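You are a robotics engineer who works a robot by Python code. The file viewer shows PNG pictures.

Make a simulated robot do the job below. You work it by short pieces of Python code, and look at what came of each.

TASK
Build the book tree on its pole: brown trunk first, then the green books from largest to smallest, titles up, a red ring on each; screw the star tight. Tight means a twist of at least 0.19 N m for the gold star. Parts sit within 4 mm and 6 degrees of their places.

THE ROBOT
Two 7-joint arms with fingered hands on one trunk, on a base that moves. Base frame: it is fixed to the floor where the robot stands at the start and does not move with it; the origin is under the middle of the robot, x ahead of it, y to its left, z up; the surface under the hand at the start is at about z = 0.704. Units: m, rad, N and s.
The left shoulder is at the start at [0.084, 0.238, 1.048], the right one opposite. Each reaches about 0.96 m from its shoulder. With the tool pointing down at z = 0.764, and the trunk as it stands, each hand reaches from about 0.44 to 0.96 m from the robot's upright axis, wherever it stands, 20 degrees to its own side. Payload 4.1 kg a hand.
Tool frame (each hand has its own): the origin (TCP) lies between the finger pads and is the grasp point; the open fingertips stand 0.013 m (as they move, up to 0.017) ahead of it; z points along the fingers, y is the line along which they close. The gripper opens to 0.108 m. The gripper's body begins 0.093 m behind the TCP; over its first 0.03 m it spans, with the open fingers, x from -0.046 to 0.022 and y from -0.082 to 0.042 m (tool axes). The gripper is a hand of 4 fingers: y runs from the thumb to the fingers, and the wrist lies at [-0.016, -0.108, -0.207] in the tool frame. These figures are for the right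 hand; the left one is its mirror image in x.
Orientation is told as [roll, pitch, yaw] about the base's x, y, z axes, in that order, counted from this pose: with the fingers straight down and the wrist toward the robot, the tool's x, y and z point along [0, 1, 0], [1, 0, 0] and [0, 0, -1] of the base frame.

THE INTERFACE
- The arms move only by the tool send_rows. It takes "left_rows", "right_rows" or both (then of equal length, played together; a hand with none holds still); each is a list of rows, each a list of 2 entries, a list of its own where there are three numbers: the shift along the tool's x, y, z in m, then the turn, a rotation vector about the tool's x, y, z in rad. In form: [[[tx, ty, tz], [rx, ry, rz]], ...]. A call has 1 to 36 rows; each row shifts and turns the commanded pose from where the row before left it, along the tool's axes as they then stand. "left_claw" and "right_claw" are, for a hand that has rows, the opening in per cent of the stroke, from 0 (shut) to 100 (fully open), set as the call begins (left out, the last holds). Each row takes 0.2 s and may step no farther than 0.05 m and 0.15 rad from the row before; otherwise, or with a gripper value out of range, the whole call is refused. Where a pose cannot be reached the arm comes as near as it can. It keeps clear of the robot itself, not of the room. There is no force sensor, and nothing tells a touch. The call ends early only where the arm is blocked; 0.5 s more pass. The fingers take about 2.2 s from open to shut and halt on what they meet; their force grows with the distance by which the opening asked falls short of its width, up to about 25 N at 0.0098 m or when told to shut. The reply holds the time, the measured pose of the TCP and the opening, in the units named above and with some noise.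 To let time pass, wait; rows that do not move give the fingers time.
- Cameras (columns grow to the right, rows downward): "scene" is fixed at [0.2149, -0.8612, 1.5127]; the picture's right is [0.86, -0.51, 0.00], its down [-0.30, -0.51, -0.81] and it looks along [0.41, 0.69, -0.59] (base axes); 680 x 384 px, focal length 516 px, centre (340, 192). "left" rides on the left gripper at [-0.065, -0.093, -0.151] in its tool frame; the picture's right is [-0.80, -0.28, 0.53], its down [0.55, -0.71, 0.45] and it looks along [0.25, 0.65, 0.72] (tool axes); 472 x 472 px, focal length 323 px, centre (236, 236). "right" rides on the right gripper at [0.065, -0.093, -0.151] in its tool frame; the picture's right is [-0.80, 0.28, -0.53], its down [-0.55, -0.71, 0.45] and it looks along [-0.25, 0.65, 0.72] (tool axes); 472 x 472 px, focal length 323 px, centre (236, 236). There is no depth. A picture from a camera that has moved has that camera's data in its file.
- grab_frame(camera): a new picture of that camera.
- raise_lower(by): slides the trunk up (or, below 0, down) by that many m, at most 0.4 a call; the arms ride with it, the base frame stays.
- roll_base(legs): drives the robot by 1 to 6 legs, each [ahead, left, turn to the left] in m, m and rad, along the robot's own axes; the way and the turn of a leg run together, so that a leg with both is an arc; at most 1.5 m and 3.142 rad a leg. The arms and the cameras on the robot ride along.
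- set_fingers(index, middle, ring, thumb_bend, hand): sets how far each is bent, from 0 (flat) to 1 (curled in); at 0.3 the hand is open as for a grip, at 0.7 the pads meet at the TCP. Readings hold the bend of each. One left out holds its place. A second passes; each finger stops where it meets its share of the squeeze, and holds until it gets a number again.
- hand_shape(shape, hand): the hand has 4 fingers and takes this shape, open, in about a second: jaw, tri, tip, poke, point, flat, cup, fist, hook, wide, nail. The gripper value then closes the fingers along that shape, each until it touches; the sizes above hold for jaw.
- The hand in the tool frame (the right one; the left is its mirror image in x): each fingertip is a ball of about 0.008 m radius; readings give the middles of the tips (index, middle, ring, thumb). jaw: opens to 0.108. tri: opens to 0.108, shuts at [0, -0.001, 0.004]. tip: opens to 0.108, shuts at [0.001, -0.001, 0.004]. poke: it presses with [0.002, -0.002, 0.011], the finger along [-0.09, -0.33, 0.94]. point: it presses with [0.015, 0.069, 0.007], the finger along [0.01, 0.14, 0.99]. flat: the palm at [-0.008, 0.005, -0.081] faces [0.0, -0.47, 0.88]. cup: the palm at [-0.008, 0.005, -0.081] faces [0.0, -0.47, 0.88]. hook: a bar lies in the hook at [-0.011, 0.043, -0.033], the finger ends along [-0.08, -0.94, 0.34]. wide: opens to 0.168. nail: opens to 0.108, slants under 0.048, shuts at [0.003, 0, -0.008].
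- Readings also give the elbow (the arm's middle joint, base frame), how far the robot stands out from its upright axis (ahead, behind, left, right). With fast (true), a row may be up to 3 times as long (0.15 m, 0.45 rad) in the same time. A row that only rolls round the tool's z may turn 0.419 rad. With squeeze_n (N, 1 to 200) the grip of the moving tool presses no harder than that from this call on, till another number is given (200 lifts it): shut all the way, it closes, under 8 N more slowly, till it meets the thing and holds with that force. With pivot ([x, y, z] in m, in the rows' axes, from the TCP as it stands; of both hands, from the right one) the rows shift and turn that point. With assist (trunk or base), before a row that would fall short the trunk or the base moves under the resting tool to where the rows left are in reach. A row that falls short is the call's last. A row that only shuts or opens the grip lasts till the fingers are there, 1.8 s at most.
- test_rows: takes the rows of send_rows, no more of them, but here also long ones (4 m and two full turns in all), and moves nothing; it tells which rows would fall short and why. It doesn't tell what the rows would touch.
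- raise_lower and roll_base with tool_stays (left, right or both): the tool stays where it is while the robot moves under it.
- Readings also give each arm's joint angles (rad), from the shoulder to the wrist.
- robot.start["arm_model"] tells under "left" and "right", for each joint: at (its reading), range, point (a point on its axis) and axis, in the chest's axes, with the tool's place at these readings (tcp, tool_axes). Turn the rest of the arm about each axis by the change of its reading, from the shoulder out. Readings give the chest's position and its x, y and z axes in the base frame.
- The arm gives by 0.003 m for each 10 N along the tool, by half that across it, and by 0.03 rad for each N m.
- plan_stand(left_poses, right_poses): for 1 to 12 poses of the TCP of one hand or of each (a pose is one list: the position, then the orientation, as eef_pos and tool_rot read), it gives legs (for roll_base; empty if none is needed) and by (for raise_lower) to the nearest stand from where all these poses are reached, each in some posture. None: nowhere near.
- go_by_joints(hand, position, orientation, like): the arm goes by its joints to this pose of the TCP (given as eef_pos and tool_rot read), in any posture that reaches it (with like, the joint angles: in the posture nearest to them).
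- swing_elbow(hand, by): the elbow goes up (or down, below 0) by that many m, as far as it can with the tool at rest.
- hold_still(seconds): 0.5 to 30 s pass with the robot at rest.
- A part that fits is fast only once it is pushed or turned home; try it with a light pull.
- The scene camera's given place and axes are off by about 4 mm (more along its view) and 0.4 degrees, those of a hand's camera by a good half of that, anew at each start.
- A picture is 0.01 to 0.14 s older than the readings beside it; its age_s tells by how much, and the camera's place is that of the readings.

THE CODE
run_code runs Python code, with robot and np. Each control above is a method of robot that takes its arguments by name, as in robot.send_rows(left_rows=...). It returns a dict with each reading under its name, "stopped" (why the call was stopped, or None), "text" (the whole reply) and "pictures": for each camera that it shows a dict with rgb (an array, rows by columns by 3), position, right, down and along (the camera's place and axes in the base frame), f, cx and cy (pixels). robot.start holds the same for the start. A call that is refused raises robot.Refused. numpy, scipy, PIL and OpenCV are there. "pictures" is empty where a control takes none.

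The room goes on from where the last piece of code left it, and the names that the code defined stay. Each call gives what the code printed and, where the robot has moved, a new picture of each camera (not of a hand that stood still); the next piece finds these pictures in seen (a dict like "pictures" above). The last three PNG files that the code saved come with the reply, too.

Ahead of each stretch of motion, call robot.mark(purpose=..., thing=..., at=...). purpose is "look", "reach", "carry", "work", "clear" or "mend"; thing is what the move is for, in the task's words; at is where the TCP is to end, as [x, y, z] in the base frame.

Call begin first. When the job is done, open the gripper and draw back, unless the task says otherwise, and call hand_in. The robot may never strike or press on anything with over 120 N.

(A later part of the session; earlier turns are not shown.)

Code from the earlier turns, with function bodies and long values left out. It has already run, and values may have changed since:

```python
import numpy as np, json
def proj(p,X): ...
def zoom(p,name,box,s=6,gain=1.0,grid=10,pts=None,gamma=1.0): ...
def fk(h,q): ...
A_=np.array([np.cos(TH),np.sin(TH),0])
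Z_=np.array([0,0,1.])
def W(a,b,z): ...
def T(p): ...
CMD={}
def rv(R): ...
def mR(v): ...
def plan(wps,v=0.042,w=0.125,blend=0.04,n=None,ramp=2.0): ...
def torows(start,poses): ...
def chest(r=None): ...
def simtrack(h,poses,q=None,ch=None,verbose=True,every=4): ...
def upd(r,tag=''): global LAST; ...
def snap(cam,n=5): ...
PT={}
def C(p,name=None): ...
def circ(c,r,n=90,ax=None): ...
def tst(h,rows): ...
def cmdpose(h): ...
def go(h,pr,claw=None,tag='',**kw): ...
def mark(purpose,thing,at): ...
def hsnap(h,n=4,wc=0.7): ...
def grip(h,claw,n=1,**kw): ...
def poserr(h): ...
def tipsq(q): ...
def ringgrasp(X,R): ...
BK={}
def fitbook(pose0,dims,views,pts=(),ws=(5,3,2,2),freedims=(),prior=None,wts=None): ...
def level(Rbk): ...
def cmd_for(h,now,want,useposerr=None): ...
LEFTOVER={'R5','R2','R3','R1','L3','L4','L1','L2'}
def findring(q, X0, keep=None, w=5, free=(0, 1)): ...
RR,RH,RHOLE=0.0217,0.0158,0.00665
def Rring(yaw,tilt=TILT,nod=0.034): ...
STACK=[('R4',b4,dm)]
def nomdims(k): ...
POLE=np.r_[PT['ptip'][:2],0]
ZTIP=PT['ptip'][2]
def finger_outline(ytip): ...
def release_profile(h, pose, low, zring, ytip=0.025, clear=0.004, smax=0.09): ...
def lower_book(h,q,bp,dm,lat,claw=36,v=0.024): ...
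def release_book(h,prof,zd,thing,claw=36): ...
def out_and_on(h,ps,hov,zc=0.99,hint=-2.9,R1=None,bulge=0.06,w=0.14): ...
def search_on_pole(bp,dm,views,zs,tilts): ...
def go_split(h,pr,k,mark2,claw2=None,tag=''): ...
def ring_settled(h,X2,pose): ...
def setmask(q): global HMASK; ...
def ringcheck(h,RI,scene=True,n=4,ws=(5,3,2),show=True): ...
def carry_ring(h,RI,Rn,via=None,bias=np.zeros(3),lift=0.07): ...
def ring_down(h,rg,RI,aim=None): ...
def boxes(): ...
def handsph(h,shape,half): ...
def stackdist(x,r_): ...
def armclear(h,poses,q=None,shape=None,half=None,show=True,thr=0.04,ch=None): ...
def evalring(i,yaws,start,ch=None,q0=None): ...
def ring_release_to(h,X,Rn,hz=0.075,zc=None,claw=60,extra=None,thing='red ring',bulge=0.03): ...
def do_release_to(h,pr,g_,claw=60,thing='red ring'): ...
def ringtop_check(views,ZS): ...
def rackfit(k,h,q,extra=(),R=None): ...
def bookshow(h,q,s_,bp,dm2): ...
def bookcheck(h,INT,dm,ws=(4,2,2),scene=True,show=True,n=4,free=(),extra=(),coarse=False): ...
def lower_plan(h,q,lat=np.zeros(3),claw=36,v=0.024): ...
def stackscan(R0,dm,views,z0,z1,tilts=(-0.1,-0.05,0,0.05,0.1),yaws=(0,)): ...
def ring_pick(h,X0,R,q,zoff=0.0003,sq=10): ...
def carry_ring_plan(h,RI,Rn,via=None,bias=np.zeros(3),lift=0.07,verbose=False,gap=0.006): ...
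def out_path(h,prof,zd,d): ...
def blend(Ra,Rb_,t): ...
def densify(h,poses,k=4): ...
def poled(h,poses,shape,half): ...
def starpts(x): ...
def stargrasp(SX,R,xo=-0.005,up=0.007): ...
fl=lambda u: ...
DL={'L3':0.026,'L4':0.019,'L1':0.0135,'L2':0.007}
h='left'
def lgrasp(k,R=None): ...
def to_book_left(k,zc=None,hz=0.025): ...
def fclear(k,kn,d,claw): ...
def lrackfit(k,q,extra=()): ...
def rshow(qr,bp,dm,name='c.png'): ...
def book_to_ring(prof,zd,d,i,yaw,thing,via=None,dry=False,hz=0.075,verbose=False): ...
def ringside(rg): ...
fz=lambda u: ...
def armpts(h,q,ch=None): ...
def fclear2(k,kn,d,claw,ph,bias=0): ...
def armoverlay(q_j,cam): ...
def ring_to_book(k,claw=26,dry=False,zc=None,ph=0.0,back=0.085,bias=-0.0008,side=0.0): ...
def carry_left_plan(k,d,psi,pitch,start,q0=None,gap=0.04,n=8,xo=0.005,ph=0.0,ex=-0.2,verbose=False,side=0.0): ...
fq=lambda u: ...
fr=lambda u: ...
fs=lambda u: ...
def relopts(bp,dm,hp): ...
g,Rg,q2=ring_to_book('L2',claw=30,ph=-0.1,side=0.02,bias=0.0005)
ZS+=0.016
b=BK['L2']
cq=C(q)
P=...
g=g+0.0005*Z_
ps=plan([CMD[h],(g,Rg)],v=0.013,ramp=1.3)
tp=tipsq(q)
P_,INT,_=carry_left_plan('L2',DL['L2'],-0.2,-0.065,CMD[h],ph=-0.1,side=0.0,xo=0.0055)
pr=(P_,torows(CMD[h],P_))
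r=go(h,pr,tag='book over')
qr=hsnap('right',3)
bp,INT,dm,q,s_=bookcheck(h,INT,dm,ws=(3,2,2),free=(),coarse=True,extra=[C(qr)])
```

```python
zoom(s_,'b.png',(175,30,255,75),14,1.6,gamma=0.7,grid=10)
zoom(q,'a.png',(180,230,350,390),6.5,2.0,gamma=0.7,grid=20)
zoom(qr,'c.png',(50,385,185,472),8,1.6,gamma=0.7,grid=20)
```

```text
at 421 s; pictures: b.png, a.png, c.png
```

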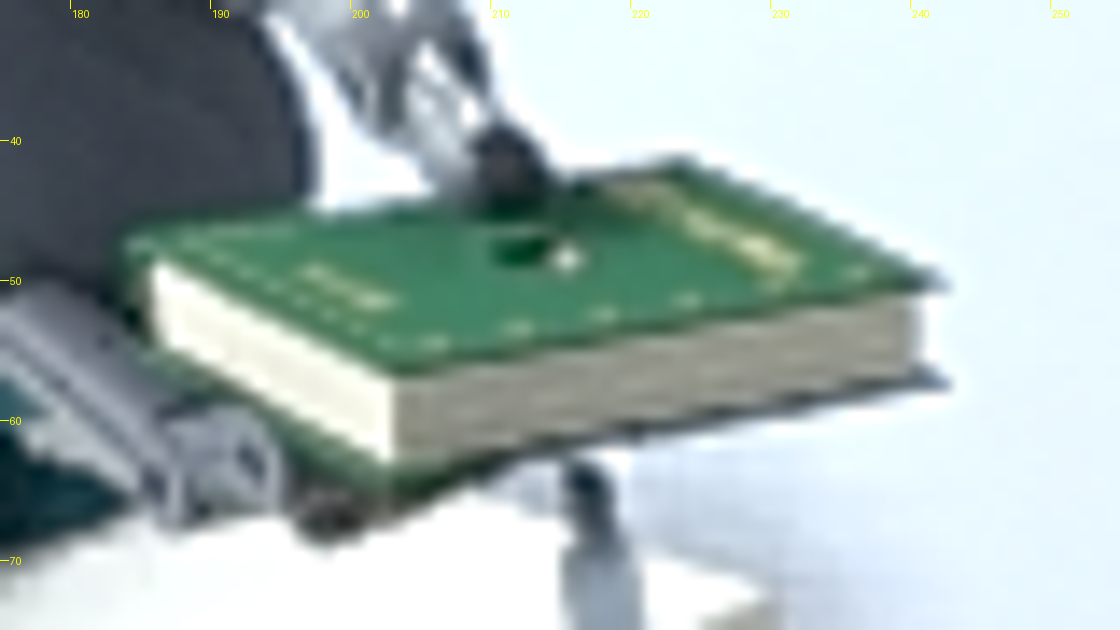

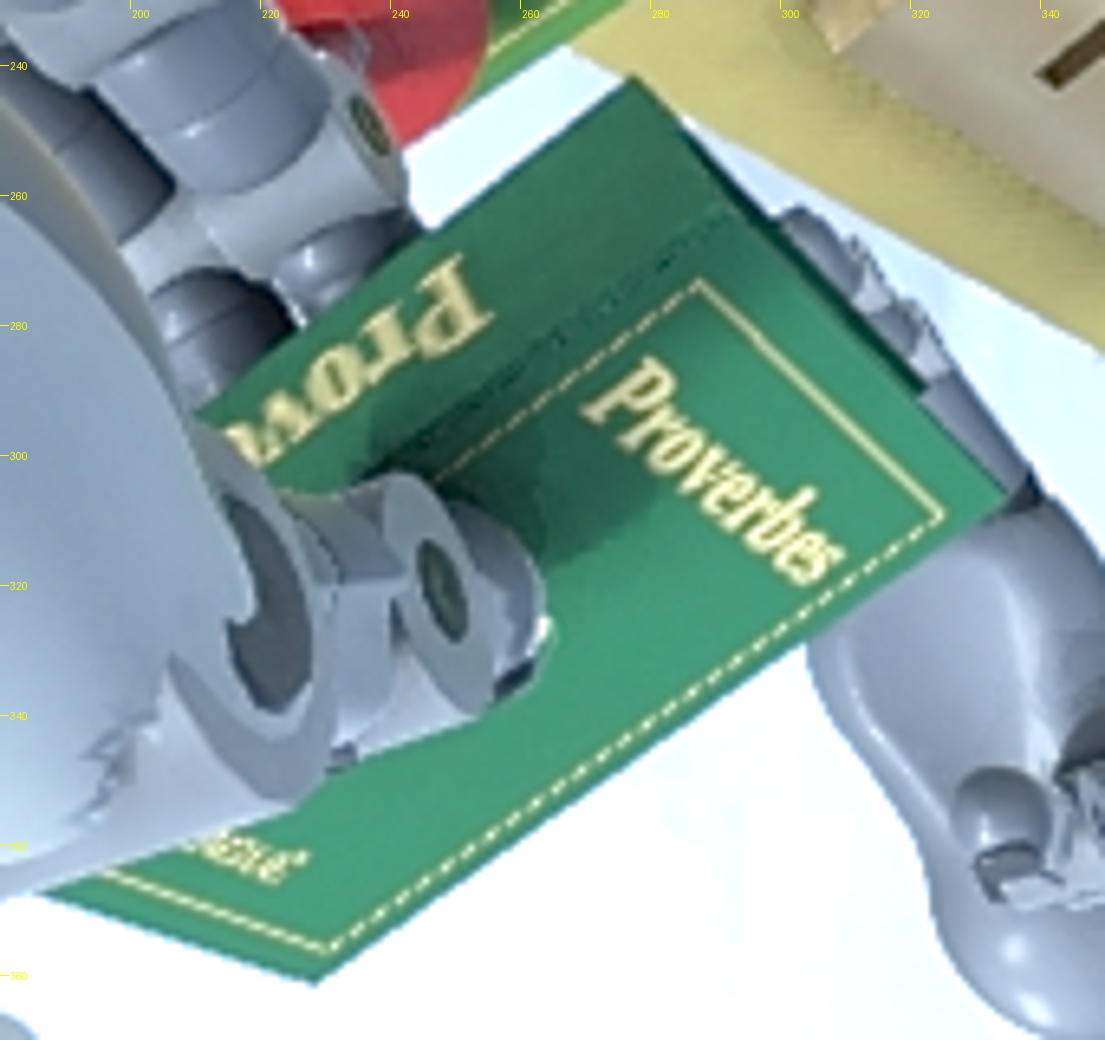

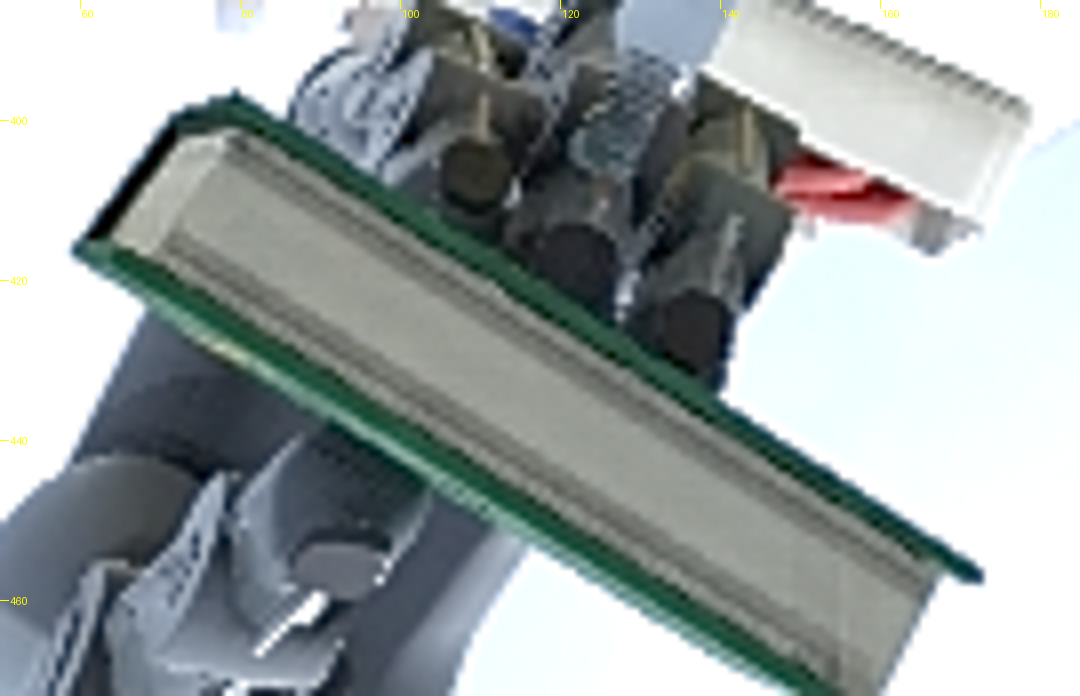

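```python
cq=C(q);cr=C(qr);cs=C(s_)
fs=lambda u:np.array(u)/14+[175,30];fl=lambda u:np.array(u)/6.5+[180,230];fr=lambda u:np.array(u)/8+[50,385]
gx,gz=1-2*0.0061/0.0905,1-2*0.0054/0.066
pts=[(cs,(1,-1,-1),fs((122,238)),1),(cs,(-1,-1,-1),fs((683,153)),1),(cs,(-1,-1,1),fs((950,281)),1),(cs,(1,-1,1),fs((392,368)),1),(cs,(-1,1,1),fs((955,388)),1),(cs,(0,-1,0),fs((540,253)),1.5),
(cq,(-1,1,-1),fl((633,73)),1),(cq,(-1,-1,-1),fl((722,203)),.5),(cq,(-1,-1,1),fl((1010,493)),1),(cq,(1,-1,1),fl((314,986)),1),(cq,(-1,1,1),fl((928,390)),1),(cq,(-gx,-1,-gz),fl((697,284)),1),(cq,(-gx,-1,gz),fl((943,517)),1),(cq,(gx,-1,gz),fl((326,951)),1)]
ptr=[(cr,(-1,1,1),fr((238,90)),1),(cr,(-1,1,-1),fr((173,116)),1),(cr,(-1,-1,-1),fr((70,250)),1),(cr,(1,1,1),fr((986,572)),1)]
bpa,dma,_=fitbook(bp,dm,[cq],pts=pts,ws=(0,),freedims=(0,1,2));bookshow(h,q,s_,bpa,dma)
bpb,dmb,_=fitbook(bp,dm,[cq],pts=pts+ptr,ws=(0,),freedims=(0,1,2));INT=bookshow(h,q,s_,bpb,dmb);rshow(qr,bpb,dmb)
relopts(bpb,dmb,q['pose'])
```

```text
fit: n [0] med 0.29 dims [0.092  0.0689 0.016  0.0061 0.0058]
bottom hole - pole (table axes) mm [-3.8  1. ] z 1.1235 tilt deg [ 6. -2.] in tool [ 0.007  -0.002   0.0256] [ 3.   0.7 -6.1]
fit: n [0] med 0.32 dims [0.0917 0.0686 0.0157 0.0061 0.0058]
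bottom hole - pole (table axes) mm [-3.7  1.2] z 1.1239 tilt deg [ 6.1 -1.9] in tool [ 0.007  -0.0023  0.0254] [ 3.1  0.7 -6.2]
24 book bottom at opening 1.096 [ 0.031  0.029  0.028  0.026  0.024  0.019  0.013  0.007 -0.002]
32 book bottom at opening 1.099 [ 0.03   0.028  0.026  0.025  0.023  0.017  0.012  0.006 -0.002]
45 book bottom at opening 1.104 [ 0.028  0.026  0.025  0.023  0.021  0.015  0.011  0.006 -0.002]
60 book bottom at opening 1.109 [ 0.025  0.024  0.023  0.022  0.017  0.014  0.01   0.006 -0.002]
75 book bottom at opening 1.115 [ 0.023  0.022  0.021  0.018  0.015  0.012  0.009  0.002 -0.002]
85 book bottom at opening 1.119 [ 0.022  0.02   0.019  0.016  0.014  0.012  0.009  0.002 -0.002]
at 421 s; pictures: b.png, a.png, c.png
```

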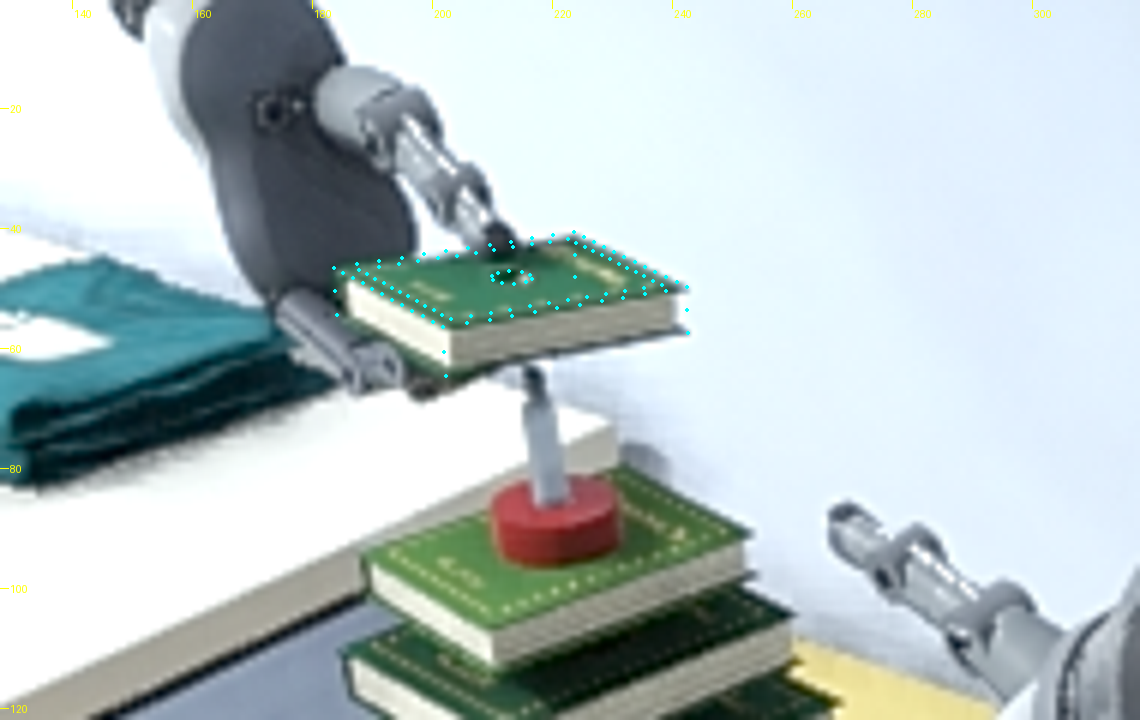

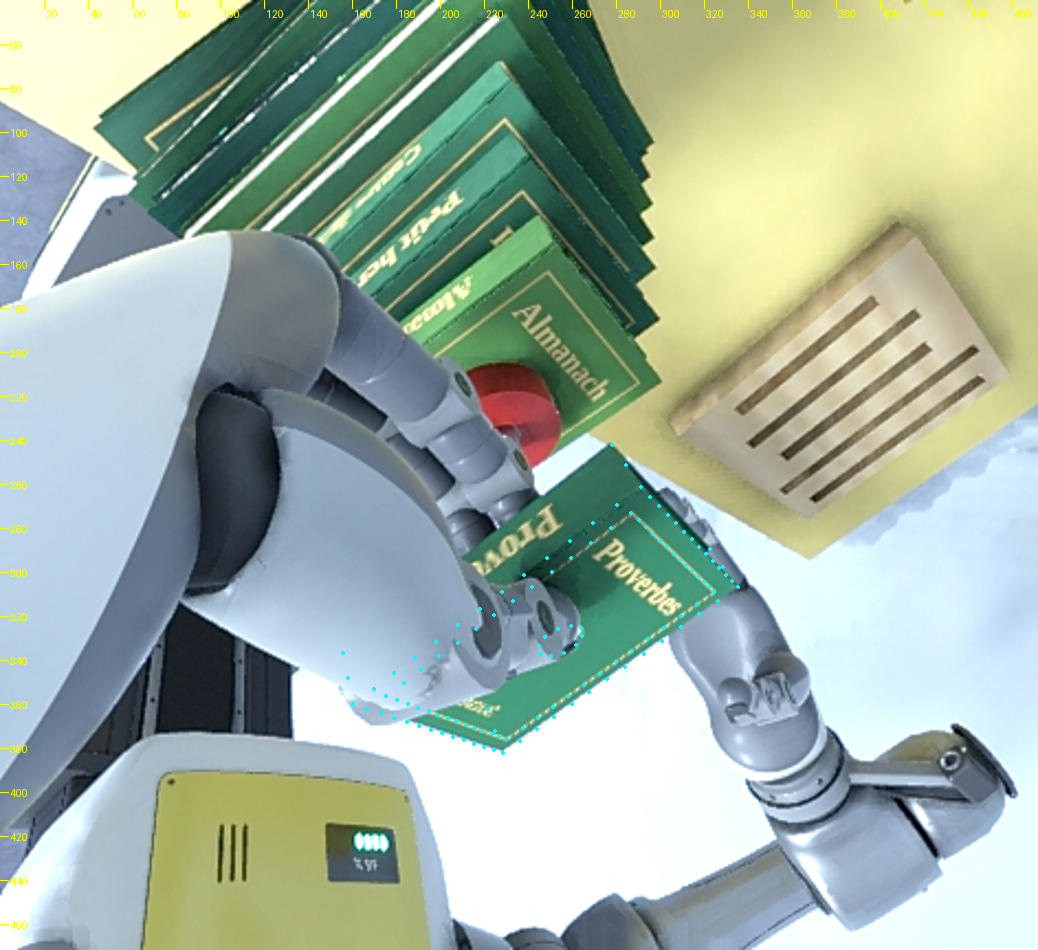

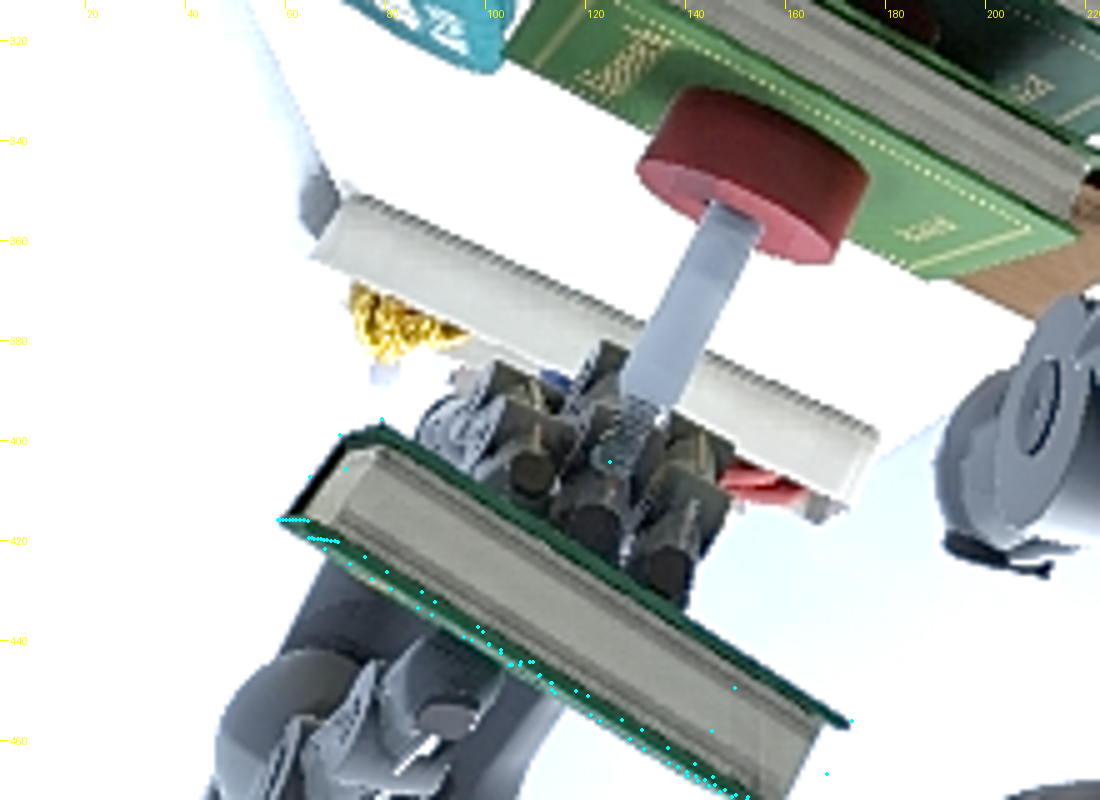

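```python
bp,dm=bpb,(0.0915,0.068,0.016,(0.0061,0.0055));hp=q['pose']
def partial(f_roll,f_pitch):
    full=rv(hp[1].T@level(bp[1])@bp[1].T@hp[1]);v=full*[f_pitch,1,f_roll];return hp[1]@mR(v)@hp[1].T
for f_roll,f_pitch in[(1,1),(0.5,1),(0.5,0),(0.3,0)]:
    dR=partial(f_roll,f_pitch);Rw=dR@bp[1];botw=np.r_[POLE[:2],1.09];cw=botw-Rw[:,1]*dm[2]/2;hw=(cw+dR@(hp[0]-bp[0]),dR@hp[1]);off=hw[0][2]-1.09
    for cl in(22,):
        prof_,zd_=release_profile(h,hw,STACK[-1][1:],ZS,ytip=0.0078+cl/100*0.0535);print(f_roll,f_pitch,np.degrees(T(-Rw[:,1])[:2]).round(1),'hand z-axis',T(hw[1][:,2]).round(3),'book bottom at opening %.4f'%(prof_[0,1]-off),prof_[:14:2,2].round(3))
```

```text
1 1 [ 0. -0.] hand z-axis [-0.187 -0.981 -0.054] book bottom at opening 1.0952 [0.032 0.029 0.028 0.026 0.025 0.019 0.013]
0.5 1 [ 3.1 -0.6] hand z-axis [-0.187 -0.981 -0.054] book bottom at opening 1.0939 [0.03  0.028 0.026 0.024 0.023 0.017 0.011]
0.5 0 [ 3.  -1.2] hand z-axis [-0.187 -0.98  -0.066] book bottom at opening 1.0934 [0.03  0.027 0.025 0.024 0.021 0.017 0.011]
0.3 0 [ 4.2 -1.5] hand z-axis [-0.187 -0.98  -0.066] book bottom at opening 1.0928 [0.029 0.027 0.025 0.023 0.02  0.016 0.011]
at 421 s; pictures: none, as the robot has not moved
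```

```python
dR=partial(0.5,0);Rw=dR@bp[1];want=(np.r_[POLE[:2],ZTIP+0.005]-Rw[:,1]*dm[2]/2,Rw);tg=cmd_for(h,bp,want);p0,R0c=CMD[h]
ps=[(np.r_[(p0+0.6*(tg[0]-p0))[:2],p0[2]-0.004],blend(R0c,tg[1],0.6)),(np.r_[tg[0][:2],(p0[2]+tg[0][2])/2-0.002],tg[1]),tg]+[(tg[0]-z*Z_,tg[1]) for z in(0.003,0.007,0.011,0.015,0.019,0.0215)]
print(tst(h,torows(CMD[h],ps))['text'].split('\n')[0])
r=go(h,(ps,torows(CMD[h],ps)),tag='book thread')
qr=hsnap('right',3)
bp,INT,dm,q,s_=bookcheck(h,INT,dm,n=3,ws=(2,1.5),extra=[C(qr)]);rshow(qr,bp,dm)
```

```text
every row is in reach
t 423.0 err [-0.2  0.1  1.4] [-1.  3. -1.] gap 0.0101 q [0.845, 1.318, -0.435, 2.005, 2.29, -1.346, 2.241] elb [0.26 0.31 1.13] chest z 1.1526 ["left joints allow a turn about the tool's z of: [5.236, -1.222]"]
right cam-cmd [-1.6 -1.6  0.1] [-1.7  1.6  0.6] eef-cmd [-1.9  0.4 -1.2] [-1.6  0.5 -1.3]
left cam-cmd [ 1.   1.6 -0.9] [ 0.   4.  -0.2] eef-cmd [-0.2  0.1  1.4] [-0.6  2.8 -1.1]
fit: n [91, 227, 58] med 0.15 dims [0.0915 0.068  0.016  0.0061 0.0055]
bottom hole - pole (table axes) mm [ 1.4 -0.7] z 1.0917 tilt deg [ 3.7 -1.7] in tool [ 0.0073 -0.0023  0.0257] [ 2.8  1.9 -7. ]
at 423 s; pictures: scene, left, b.png, a.png, c.png
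```

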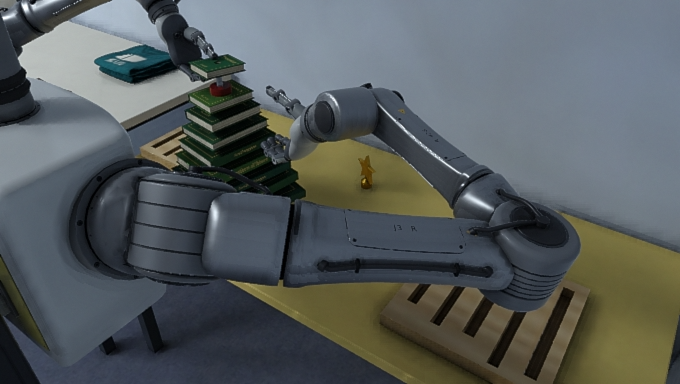

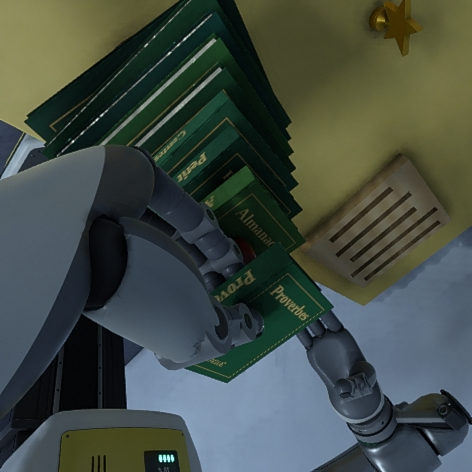

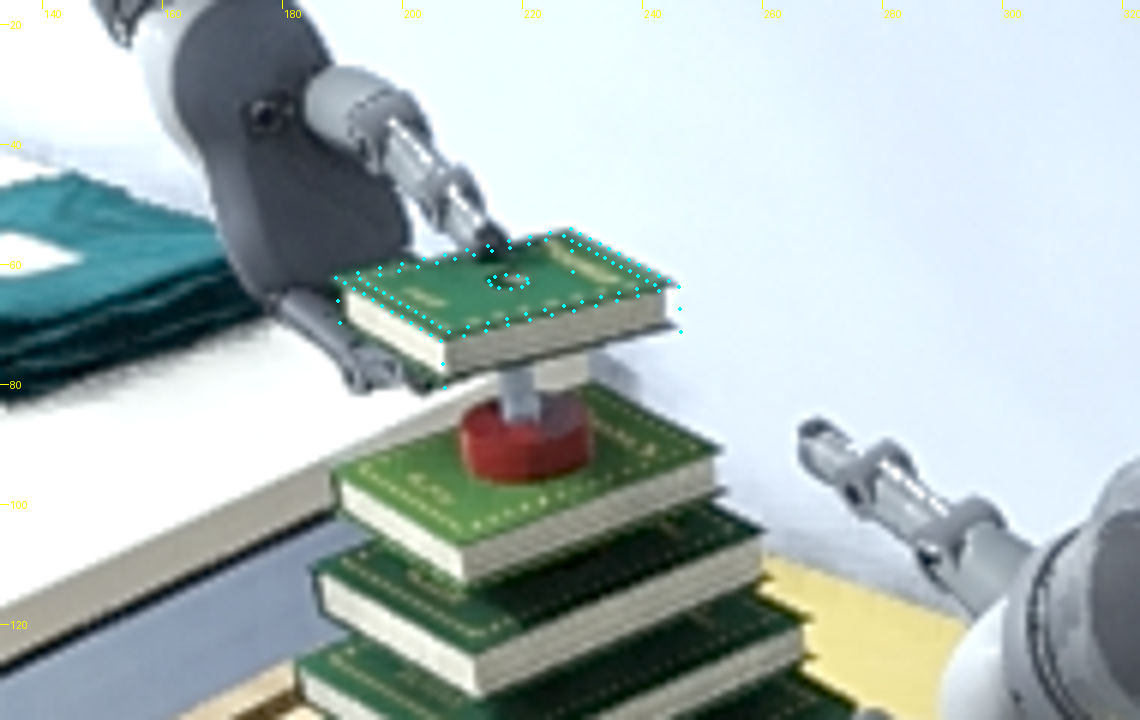

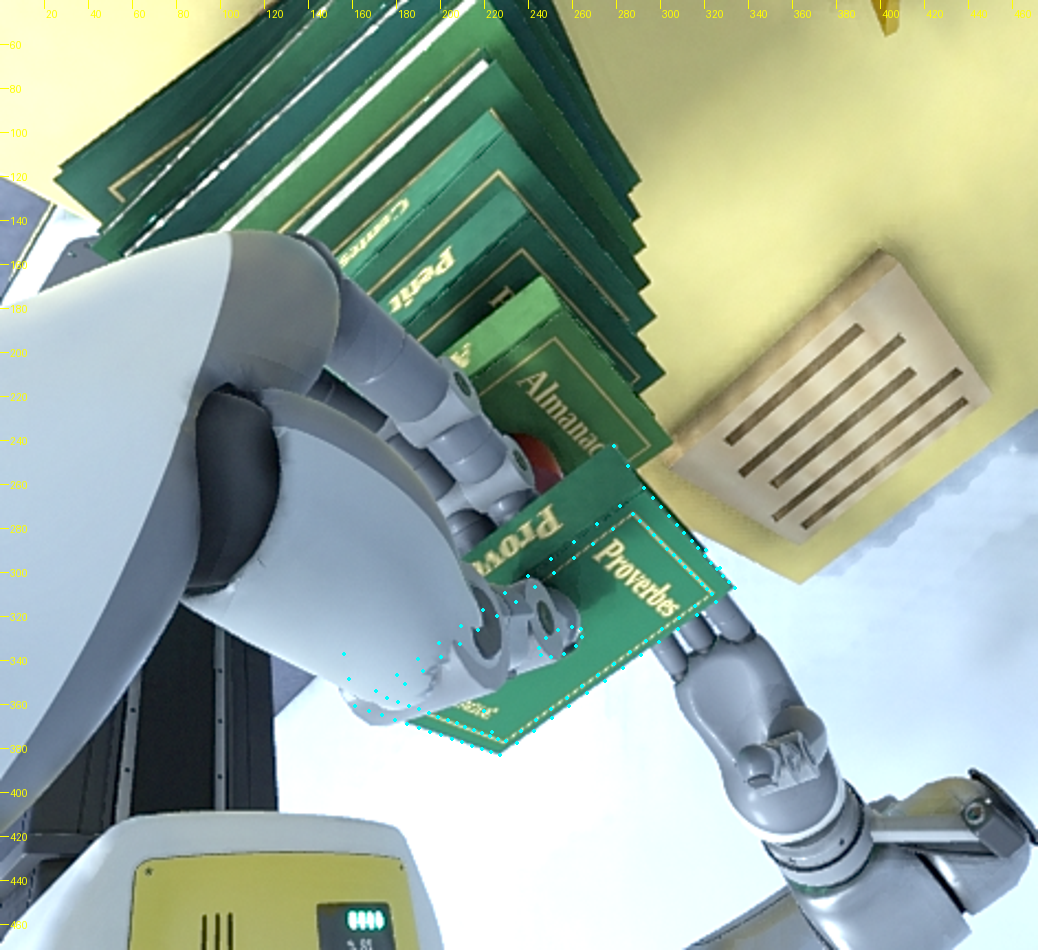

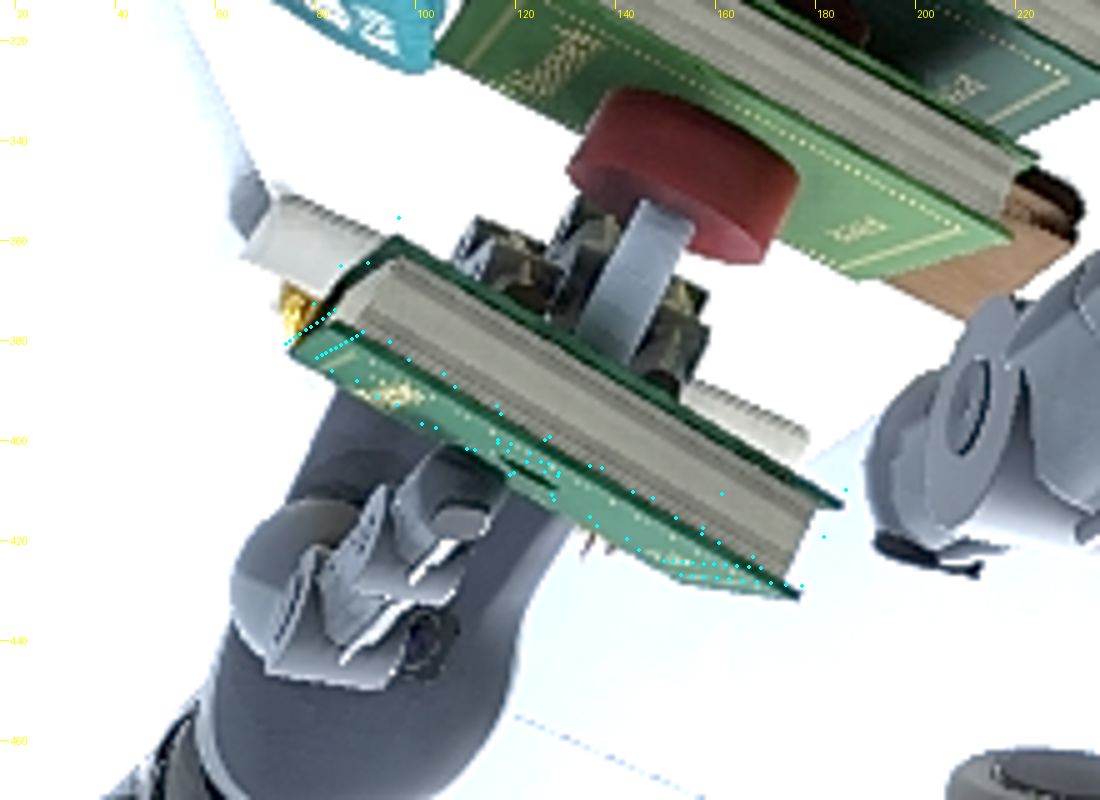

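```python
p,R=CMD[h];ps=[(p-0.0022*Z_-0.0005*A_,R)];r=go(h,(ps,torows(CMD[h],ps)),tag='ease')
CL=22;q=hsnap(h,2);prof,zd=release_profile(h,q['pose'],STACK[-1][1:],ZS,ytip=0.0078+CL/100*0.0535);print('need dz',prof[0,1]-q['pose'][0][2])
mark('clear','green book (smallest)',CMD[h][0]-0.09*zd);r=grip(h,CL)
dmL2=dm
q=hsnap(h,2);s_=snap('scene',2);qr=hsnap('right',2)
b_=stackscan(level(bp[1]),dm,[C(q),C(s_),C(qr)],ZS,ZS+0.04)
rshow(qr,b_,dm)
u=proj(C(s_),b_[0]);x0,y0=int(u[0]-50),int(u[1]-30);zoom(s_,'b.png',(x0,y0,x0+100,y0+75),10,1.6,gamma=0.7,grid=20)
```

```text
t 423.7 err [-0.8  0.2  1.6] [-1.  3. -1.] gap 0.0101 q [0.841, 1.316, -0.436, 2.005, 2.288, -1.344, 2.239] elb [0.26 0.31 1.14] chest z 1.1527 ["left joints allow a turn about the tool's z of: [5.236, -1.222]"]
left cam-cmd [ 1.3  2.4 -1.3] [-1.2  1.3  1. ] eef-cmd [-0.8  0.2  1.6] [-0.6  2.8 -1.1]
need dz 0.002921510981455766
t 425.0 err [1.2 0.9 0.1] [-1.  3. -1.] gap 0.0272 q [0.84, 1.318, -0.436, 2.005, 2.286, -1.342, 2.239] elb [0.26 0.31 1.14] chest z 1.1526 ["left joints allow a turn about the tool's z of: [5.236, -1.222]"]
left cam-cmd [ 1.6  2.5 -1.8] [-1.   1.1  2.1] eef-cmd [1.2 0.9 0.1] [-0.6  2.8 -1.1]
right cam-cmd [-1.6 -1.7  0.1] [-1.7  1.5  0.7] eef-cmd [-1.9  0.3 -1.1] [-1.6  0.5 -0.3]
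[(458, np.float64(1.084), -0.1), (446, np.float64(1.081), -0.05), (436, np.float64(1.081), -0.1)]
fit: n [106, 147, 264] med 0.43 dims [0.0915 0.068  0.016  0.0061 0.0055]
centre - pole mm [0.4 1.6] bottom 1.0823 top 1.0983 tilt [-2.4 -7.1]
at 425 s; pictures: scene, left, c.png, b.png
```

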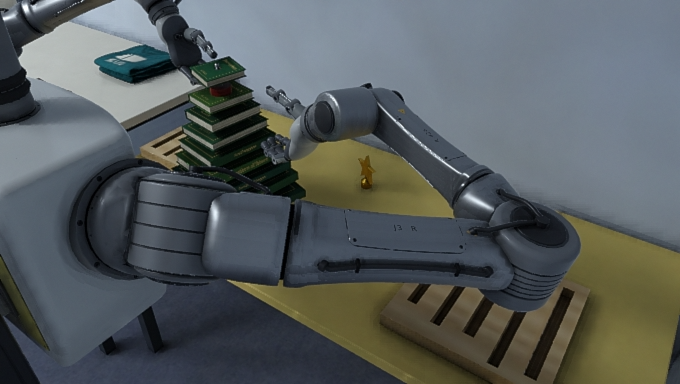

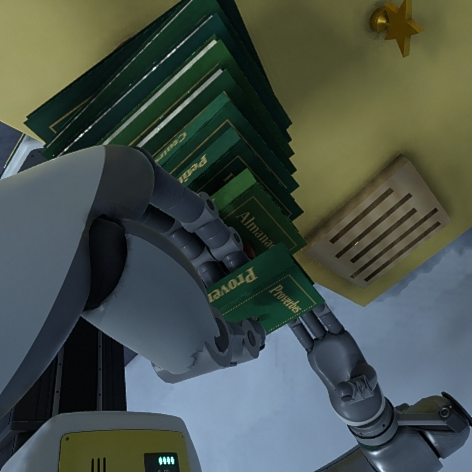

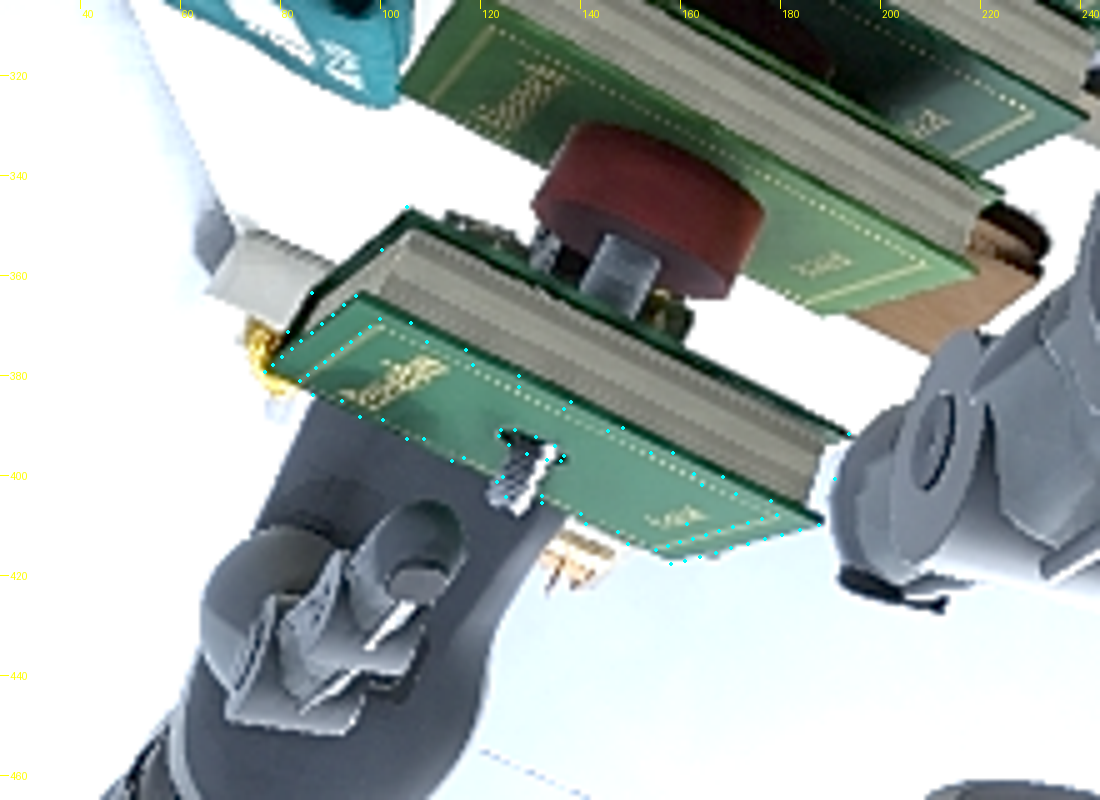

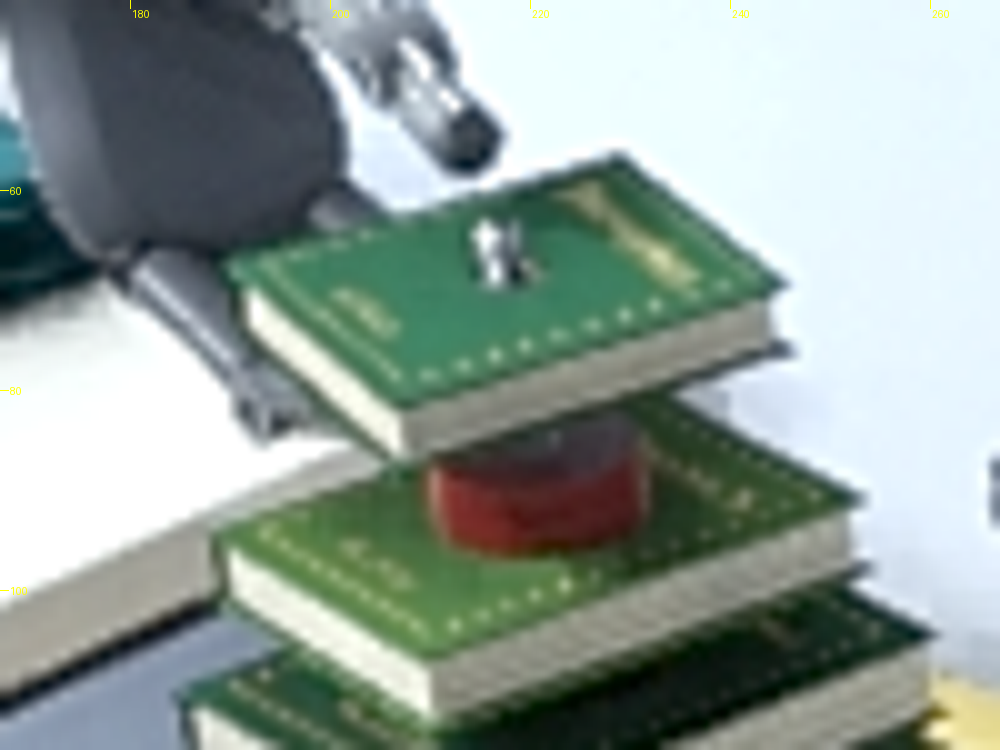

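```python
_boxes0=boxes
def boxes():
    bx=_boxes0();bx['lrack']=([0.560,0.093,0.70],[0.742,0.36,0.733]);return bx
c,Rc=chest()
print(T(PT['r4']))
for tilt in(-0.25,-0.33,-0.4,-0.48):
  for yaw in(1.0,1.2,1.35,1.5,1.65):
    R=Rring(yaw,tilt);g_=ringgrasp(PT['r4'],R)
    qg,_,m=simtrack(h,[(g_+0.05*Z_,R),(g_,R),(g_,R)],q=[0.72,0.85,-0.76,1.0,0.35,-0.9,2.1],verbose=False);err=np.linalg.norm(c+Rc@fk(h,qg)[0]-g_)
    b_2,_=armclear(h,[(g_,R)],q=qg,shape='tip',half=0.032,show=False)
    print(tilt,yaw,qg.round(2),'err %.3f'%err,b_2)
```

```text
[0.7967 0.3248 0.7194]
-0.25 1.0 [ 0.87  0.79 -0.95  0.68  0.75 -0.78  1.4 ] err 0.000 {'table2': (-0.003, 'palm', 0), 'lrack': (0.016, 'thumb', 0)}
-0.25 1.2 [ 0.89  0.73 -0.94  0.63  0.65 -0.88  1.6 ] err 0.000 {'table2': (0.005, 'palm', 0), 'lrack': (0.019, 'curl', 0)}
-0.25 1.35 [ 0.93  0.68 -0.94  0.53  0.62 -0.95  1.72] err 0.000 {'table2': (0.011, 'palm', 0), 'lrack': (0.018, 'curl', 0)}
-0.25 1.5 [ 1.04  0.6  -1.25  0.33  0.87 -0.93  1.84] err 0.000 {'table2': (0.018, 'index', 0), 'lrack': (0.015, 'curl', 0)}
-0.25 1.65 [ 1.19  0.64 -2.08  0.47  1.55 -0.89  2.12] err 0.010 {'table2': (0.018, 'index', 0), 'lrack': (0.012, 'curl', 0)}
-0.33 1.0 [ 0.82  0.82 -0.92  0.75  0.74 -0.72  1.46] err 0.000 {'table2': (-0.006, 'palm', 0), 'lrack': (0.014, 'thumb', 0)}
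-0.33 1.2 [ 0.83  0.78 -0.89  0.73  0.6  -0.85  1.69] err 0.000 {'table2': (0.002, 'palm', 0), 'lrack': (0.014, 'curl', 0)}
-0.33 1.35 [ 0.86  0.73 -0.89  0.68  0.54 -0.93  1.83] err 0.000 {'table2': (0.01, 'palm', 0), 'lrack': (0.014, 'curl', 0)}
-0.33 1.5 [ 0.9   0.67 -0.89  0.57  0.51 -1.    1.93] err 0.000 {'table2': (0.017, 'index', 0), 'lrack': (0.011, 'curl', 0)}
-0.33 1.65 [ 1.    0.56 -0.98  0.3   0.59 -0.98  2.  ] err 0.000 {'table2': (0.018, 'index', 0), 'lrack': (0.008, 'curl', 0)}
-0.4 1.0 [ 0.79  0.84 -0.9   0.8   0.72 -0.67  1.5 ] err 0.000 {'table2': (-0.009, 'palm', 0), 'lrack': (0.013, 'curl', 0)}
-0.4 1.2 [ 0.78  0.8  -0.86  0.79  0.56 -0.81  1.76] err 0.000 {'lrack': (0.011, 'curl', 0), 'table2': (0.001, 'palm', 0)}
-0.4 1.35 [ 0.8   0.76 -0.85  0.76  0.48 -0.9   1.9 ] err 0.000 {'lrack': (0.01, 'curl', 0), 'table2': (0.009, 'palm', 0)}
-0.4 1.5 [ 0.84  0.71 -0.84  0.69  0.44 -0.99  2.02] err 0.000 {'lrack': (0.008, 'curl', 0), 'table2': (0.017, 'index', 0)}
-0.4 1.65 [ 0.89  0.64 -0.85  0.56  0.42 -1.05  2.12] err 0.000 {'lrack': (0.005, 'curl', 0), 'table2': (0.018, 'index', 0)}
-0.48 1.0 [ 0.75  0.86 -0.87  0.83  0.71 -0.6   1.56] err 0.000 {'lrack': (0.009, 'curl', 0), 'table2': (-0.012, 'palm', 0)}
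-0.48 1.2 [ 0.73  0.82 -0.82  0.85  0.5  -0.75  1.83] err 0.000 {'lrack': (0.006, 'curl', 0), 'table2': (-0.001, 'palm', 0)}
-0.48 1.35 [ 0.75  0.78 -0.81  0.83  0.41 -0.86  1.98] err 0.000 {'lrack': (0.005, 'curl', 0), 'table2': (0.008, 'palm', 0)}
-0.48 1.5 [ 0.78  0.73 -0.8   0.77  0.36 -0.96  2.11] err 0.000 {'lrack': (0.005, 'curl', 0), 'table2': (0.017, 'index', 0)}
-0.48 1.65 [ 0.82  0.67 -0.8   0.68  0.32 -1.04  2.21] err 0.000 {'lrack': (0.002, 'curl', 0), 'table2': (0.018, 'index', 0)}
at 425 s; pictures: none, as the robot has not moved
```

```python
def book_to_ring(prof,zd,d,i,Rn,via=None,dry=False,hz=0.075,verbose=False,half0=0.047):
    p,R=CMD[h];ps1=out_path(h,prof,zd,d);ps1+=[(ps1[-1][0]-0.016*zd+0.004*Z_,R),(ps1[-1][0]-0.022*zd+0.006*Z_,R)]
    g_=ringgrasp(PT['r%d'%i],Rn);hov=g_+hz*Z_;p1=ps1[-1][0]
    if via is None:
        mid=hov+0.4*(p1-hov)*[1,1,0];mid[2]=0.98;via=[(mid,0.6)]
    wps=[(x,blend(R,Rn,t)) for x,t in via]+[(hov+0.05*Z_,blend(R,Rn,0.97)),(hov,Rn)]
    ps2=plan([(p1,R)]+wps,v=0.038,w=0.135,blend=0.04,ramp=2.5)
    q1,_,m1=simtrack(h,ps1,verbose=False);armclear(h,ps1,shape='jaw',half=half0)
    q2,_,m2=simtrack(h,ps2,q=q1,verbose=verbose,every=2);armclear(h,[(p1,R)]+ps2[:5],q=q1,shape='tip',half=0.054);armclear(h,ps2,q=q1,shape='tip',half=0.035)
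    q3,_,m3=simtrack(h,plan([ps2[-1],(g_,Rn)]),q=q2,verbose=False);armclear(h,[(g_,Rn)],q=q3,shape='tip',half=0.035)
    tx=tst(h,torows(CMD[h],ps1+ps2+[(g_,Rn)]))['text'].split('\n')[0];print(len(ps1),len(ps2),q2.round(2),q3.round(2),'m %.2f %.2f'%(m2,m3),tx)
    if dry:return
    assert tx.startswith('every')
    go(h,(ps1,torows(CMD[h],ps1)),tag='out')
    mark('reach','red ring',g_);upd(robot.hand_shape(shape='tip',hand=h));c=cmdpose(h);print('cmd drift',((c[0]-CMD[h][0])*1000).round(1))
    if np.linalg.norm(c[0]-CMD[h][0])>0.002:CMD[h]=c
    go(h,(ps2,torows(CMD[h],ps2)),claw=57,tag='to ring');return Rn
R4g=Rring(1.42,-0.33)
prof2=prof.copy();prof2[:,1]=np.minimum(prof[:,1]-0.001,prof[0,1]-0.003)+0.003;prof2[0,1]=prof[0,1]
book_to_ring(prof2,zd,0.008,4,R4g,dry=True,verbose=True,half0=0.013)
```

```text
out path [(6, 0), (18, -5), (21, -8)]
near: {'pole': (0.013, 'ftip', 0), 'stack': (0.004, 'finger', 1)}
0 tcp [0.55 0.01 1.09] [ 0.81  1.37 -0.42  1.82  2.32 -1.49  2.06] e0.000 elb [0.25 0.32 1.14] wr [0.56 0.21 1.22] pole 0.30
2 tcp [0.58 0.06 1.06] [ 0.88  1.36 -0.5   1.74  2.12 -1.55  2.02] e0.000 elb [0.26 0.32 1.15] wr [0.58 0.22 1.23] pole 0.31
4 tcp [0.63 0.11 1.03] [ 0.95  1.34 -0.61  1.66  1.87 -1.58  1.97] e0.000 elb [0.27 0.31 1.16] wr [0.6  0.23 1.23] pole 0.31
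6 tcp [0.67 0.16 1.  ] [ 1.    1.3  -0.73  1.59  1.6  -1.55  1.93] e0.000 elb [0.29 0.3  1.15] wr [0.62 0.24 1.22] pole 0.30
8 tcp [0.71 0.22 0.96] [ 1.02  1.25 -0.85  1.49  1.35 -1.48  1.91] e0.000 elb [0.31 0.29 1.14] wr [0.64 0.24 1.18] pole 0.30
10 tcp [0.75 0.26 0.91] [ 1.01  1.17 -0.96  1.35  1.12 -1.37  1.91] e0.000 elb [0.32 0.27 1.12] wr [0.67 0.24 1.13] pole 0.30
12 tcp [0.78 0.31 0.86] [ 1.01  1.05 -1.06  1.14  0.9  -1.23  1.93] e0.000 elb [0.35 0.25 1.09] wr [0.69 0.24 1.07] pole 0.31
14 tcp [0.8  0.32 0.8 ] [ 0.97  0.94 -1.12  0.96  0.75 -1.11  1.99] e0.000 elb [0.36 0.22 1.05] wr [0.7  0.24 1.  ] pole 0.30
15 tcp [0.8  0.32 0.79] [ 0.96  0.92 -1.13  0.94  0.73 -1.09  2.  ] e0.000 elb [0.36 0.22 1.05] wr [0.7  0.24 0.99] pole 0.29
near: {}
near: {'table2': (0.017, 'index', 15)}
near: {'table2': (0.014, 'palm', 0), 'lrack': (0.013, 'curl', 0)}
7 16 [ 0.96  0.92 -1.13  0.94  0.73 -1.09  2.  ] [ 0.93  0.77 -1.16  0.69  0.7  -0.93  1.99] m 0.43 0.65 every row is in reach
at 425 s; pictures: scene
```

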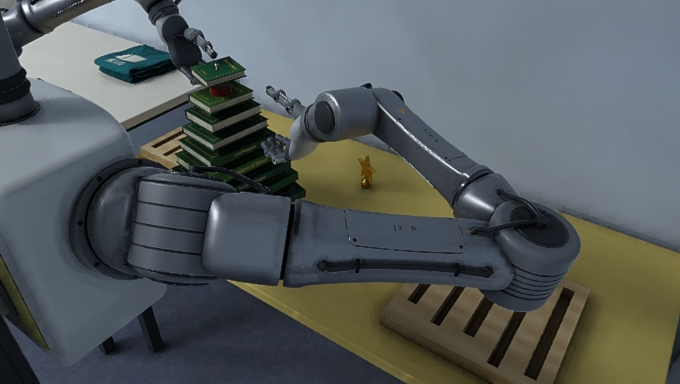

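```python
Rn=book_to_ring(prof2,zd,0.008,4,R4g,half0=0.013)
ql=hsnap(h,3);s_=snap('scene',3);qr=hsnap('right',3)
bb=stackscan(level(b_[1]),dmL2,[C(s_),C(qr)],ZS-0.003,ZS+0.03,tilts=(-0.05,0,0.05),yaws=(-0.06,0,0.06))
rshow(qr,bb,dmL2);X=findring(ql,PT['r4'])
STACK.append(('L2',bb,dmL2))
zoom(ql,'a.png',(0,0,472,472),2,1.8,gamma=0.7,grid=20,pts=proj(C(ql),np.vstack([circ(X,RR,24),tipsq(ql),[W(a,0.397,0.802) for a in np.arange(0.6,1.0,0.02)],[W(0.742,b,0.733) for b in np.arange(0.2,0.361,0.02)]])))
```

```text
out path [(6, 0), (18, -5), (21, -8)]
near: {'pole': (0.013, 'ftip', 0), 'stack': (0.004, 'finger', 1)}
near: {}
near: {'table2': (0.017, 'index', 15)}
near: {'table2': (0.014, 'palm', 0), 'lrack': (0.013, 'curl', 0)}
7 16 [ 0.96  0.92 -1.13  0.94  0.73 -1.09  2.  ] [ 0.93  0.77 -1.16  0.69  0.7  -0.93  1.99] m 0.43 0.65 every row is in reach
t 427.0 err [-0.   1.3  0.3] [-2.  3. -1.] gap 0.0256 q [0.785, 1.372, -0.396, 1.84, 2.347, -1.475, 2.068] elb [0.24 0.33 1.14] chest z 1.1527 ["left joints allow a turn about the tool's z of: [3.84, -1.047]"]
cmd drift [0.1 0.1 0.1]
t 432.0 err [-1.8  1.4  0. ] [-1.  1. -5.] gap 0.0627 q [0.944, 0.927, -1.086, 0.965, 0.703, -1.11, 1.988] elb [0.36 0.22 1.04] chest z 1.1475 ["left joints allow a turn about the tool's z of: [1.745, -0.349]"]
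left cam-cmd [-0.1  1.2 -1.3] [-1.2  2.1 -5.2] eef-cmd [-1.8  1.4  0. ] [-1.2  0.7 -5.1]
right cam-cmd [-1.6 -1.6  0.1] [-1.7  1.6  0.6] eef-cmd [-1.9  0.4 -1.1] [-0.6  0.5  3.7]
[(455, np.float64(1.063), 0), (439, np.float64(1.063), 0), (434, np.float64(1.063), 0)]
fit: n [198, 229] med 0.53 dims [0.0915 0.068  0.016  0.0061 0.0055]
centre - pole mm [ 0.  -2.4] bottom 1.0627 top 1.0787 tilt [-0.7  1. ]
ring at [0.5918 0.625 ] moved mm [-0.8  1.1] n 85 med 0.10
at 432 s; pictures: scene, left, c.png, a.png
```

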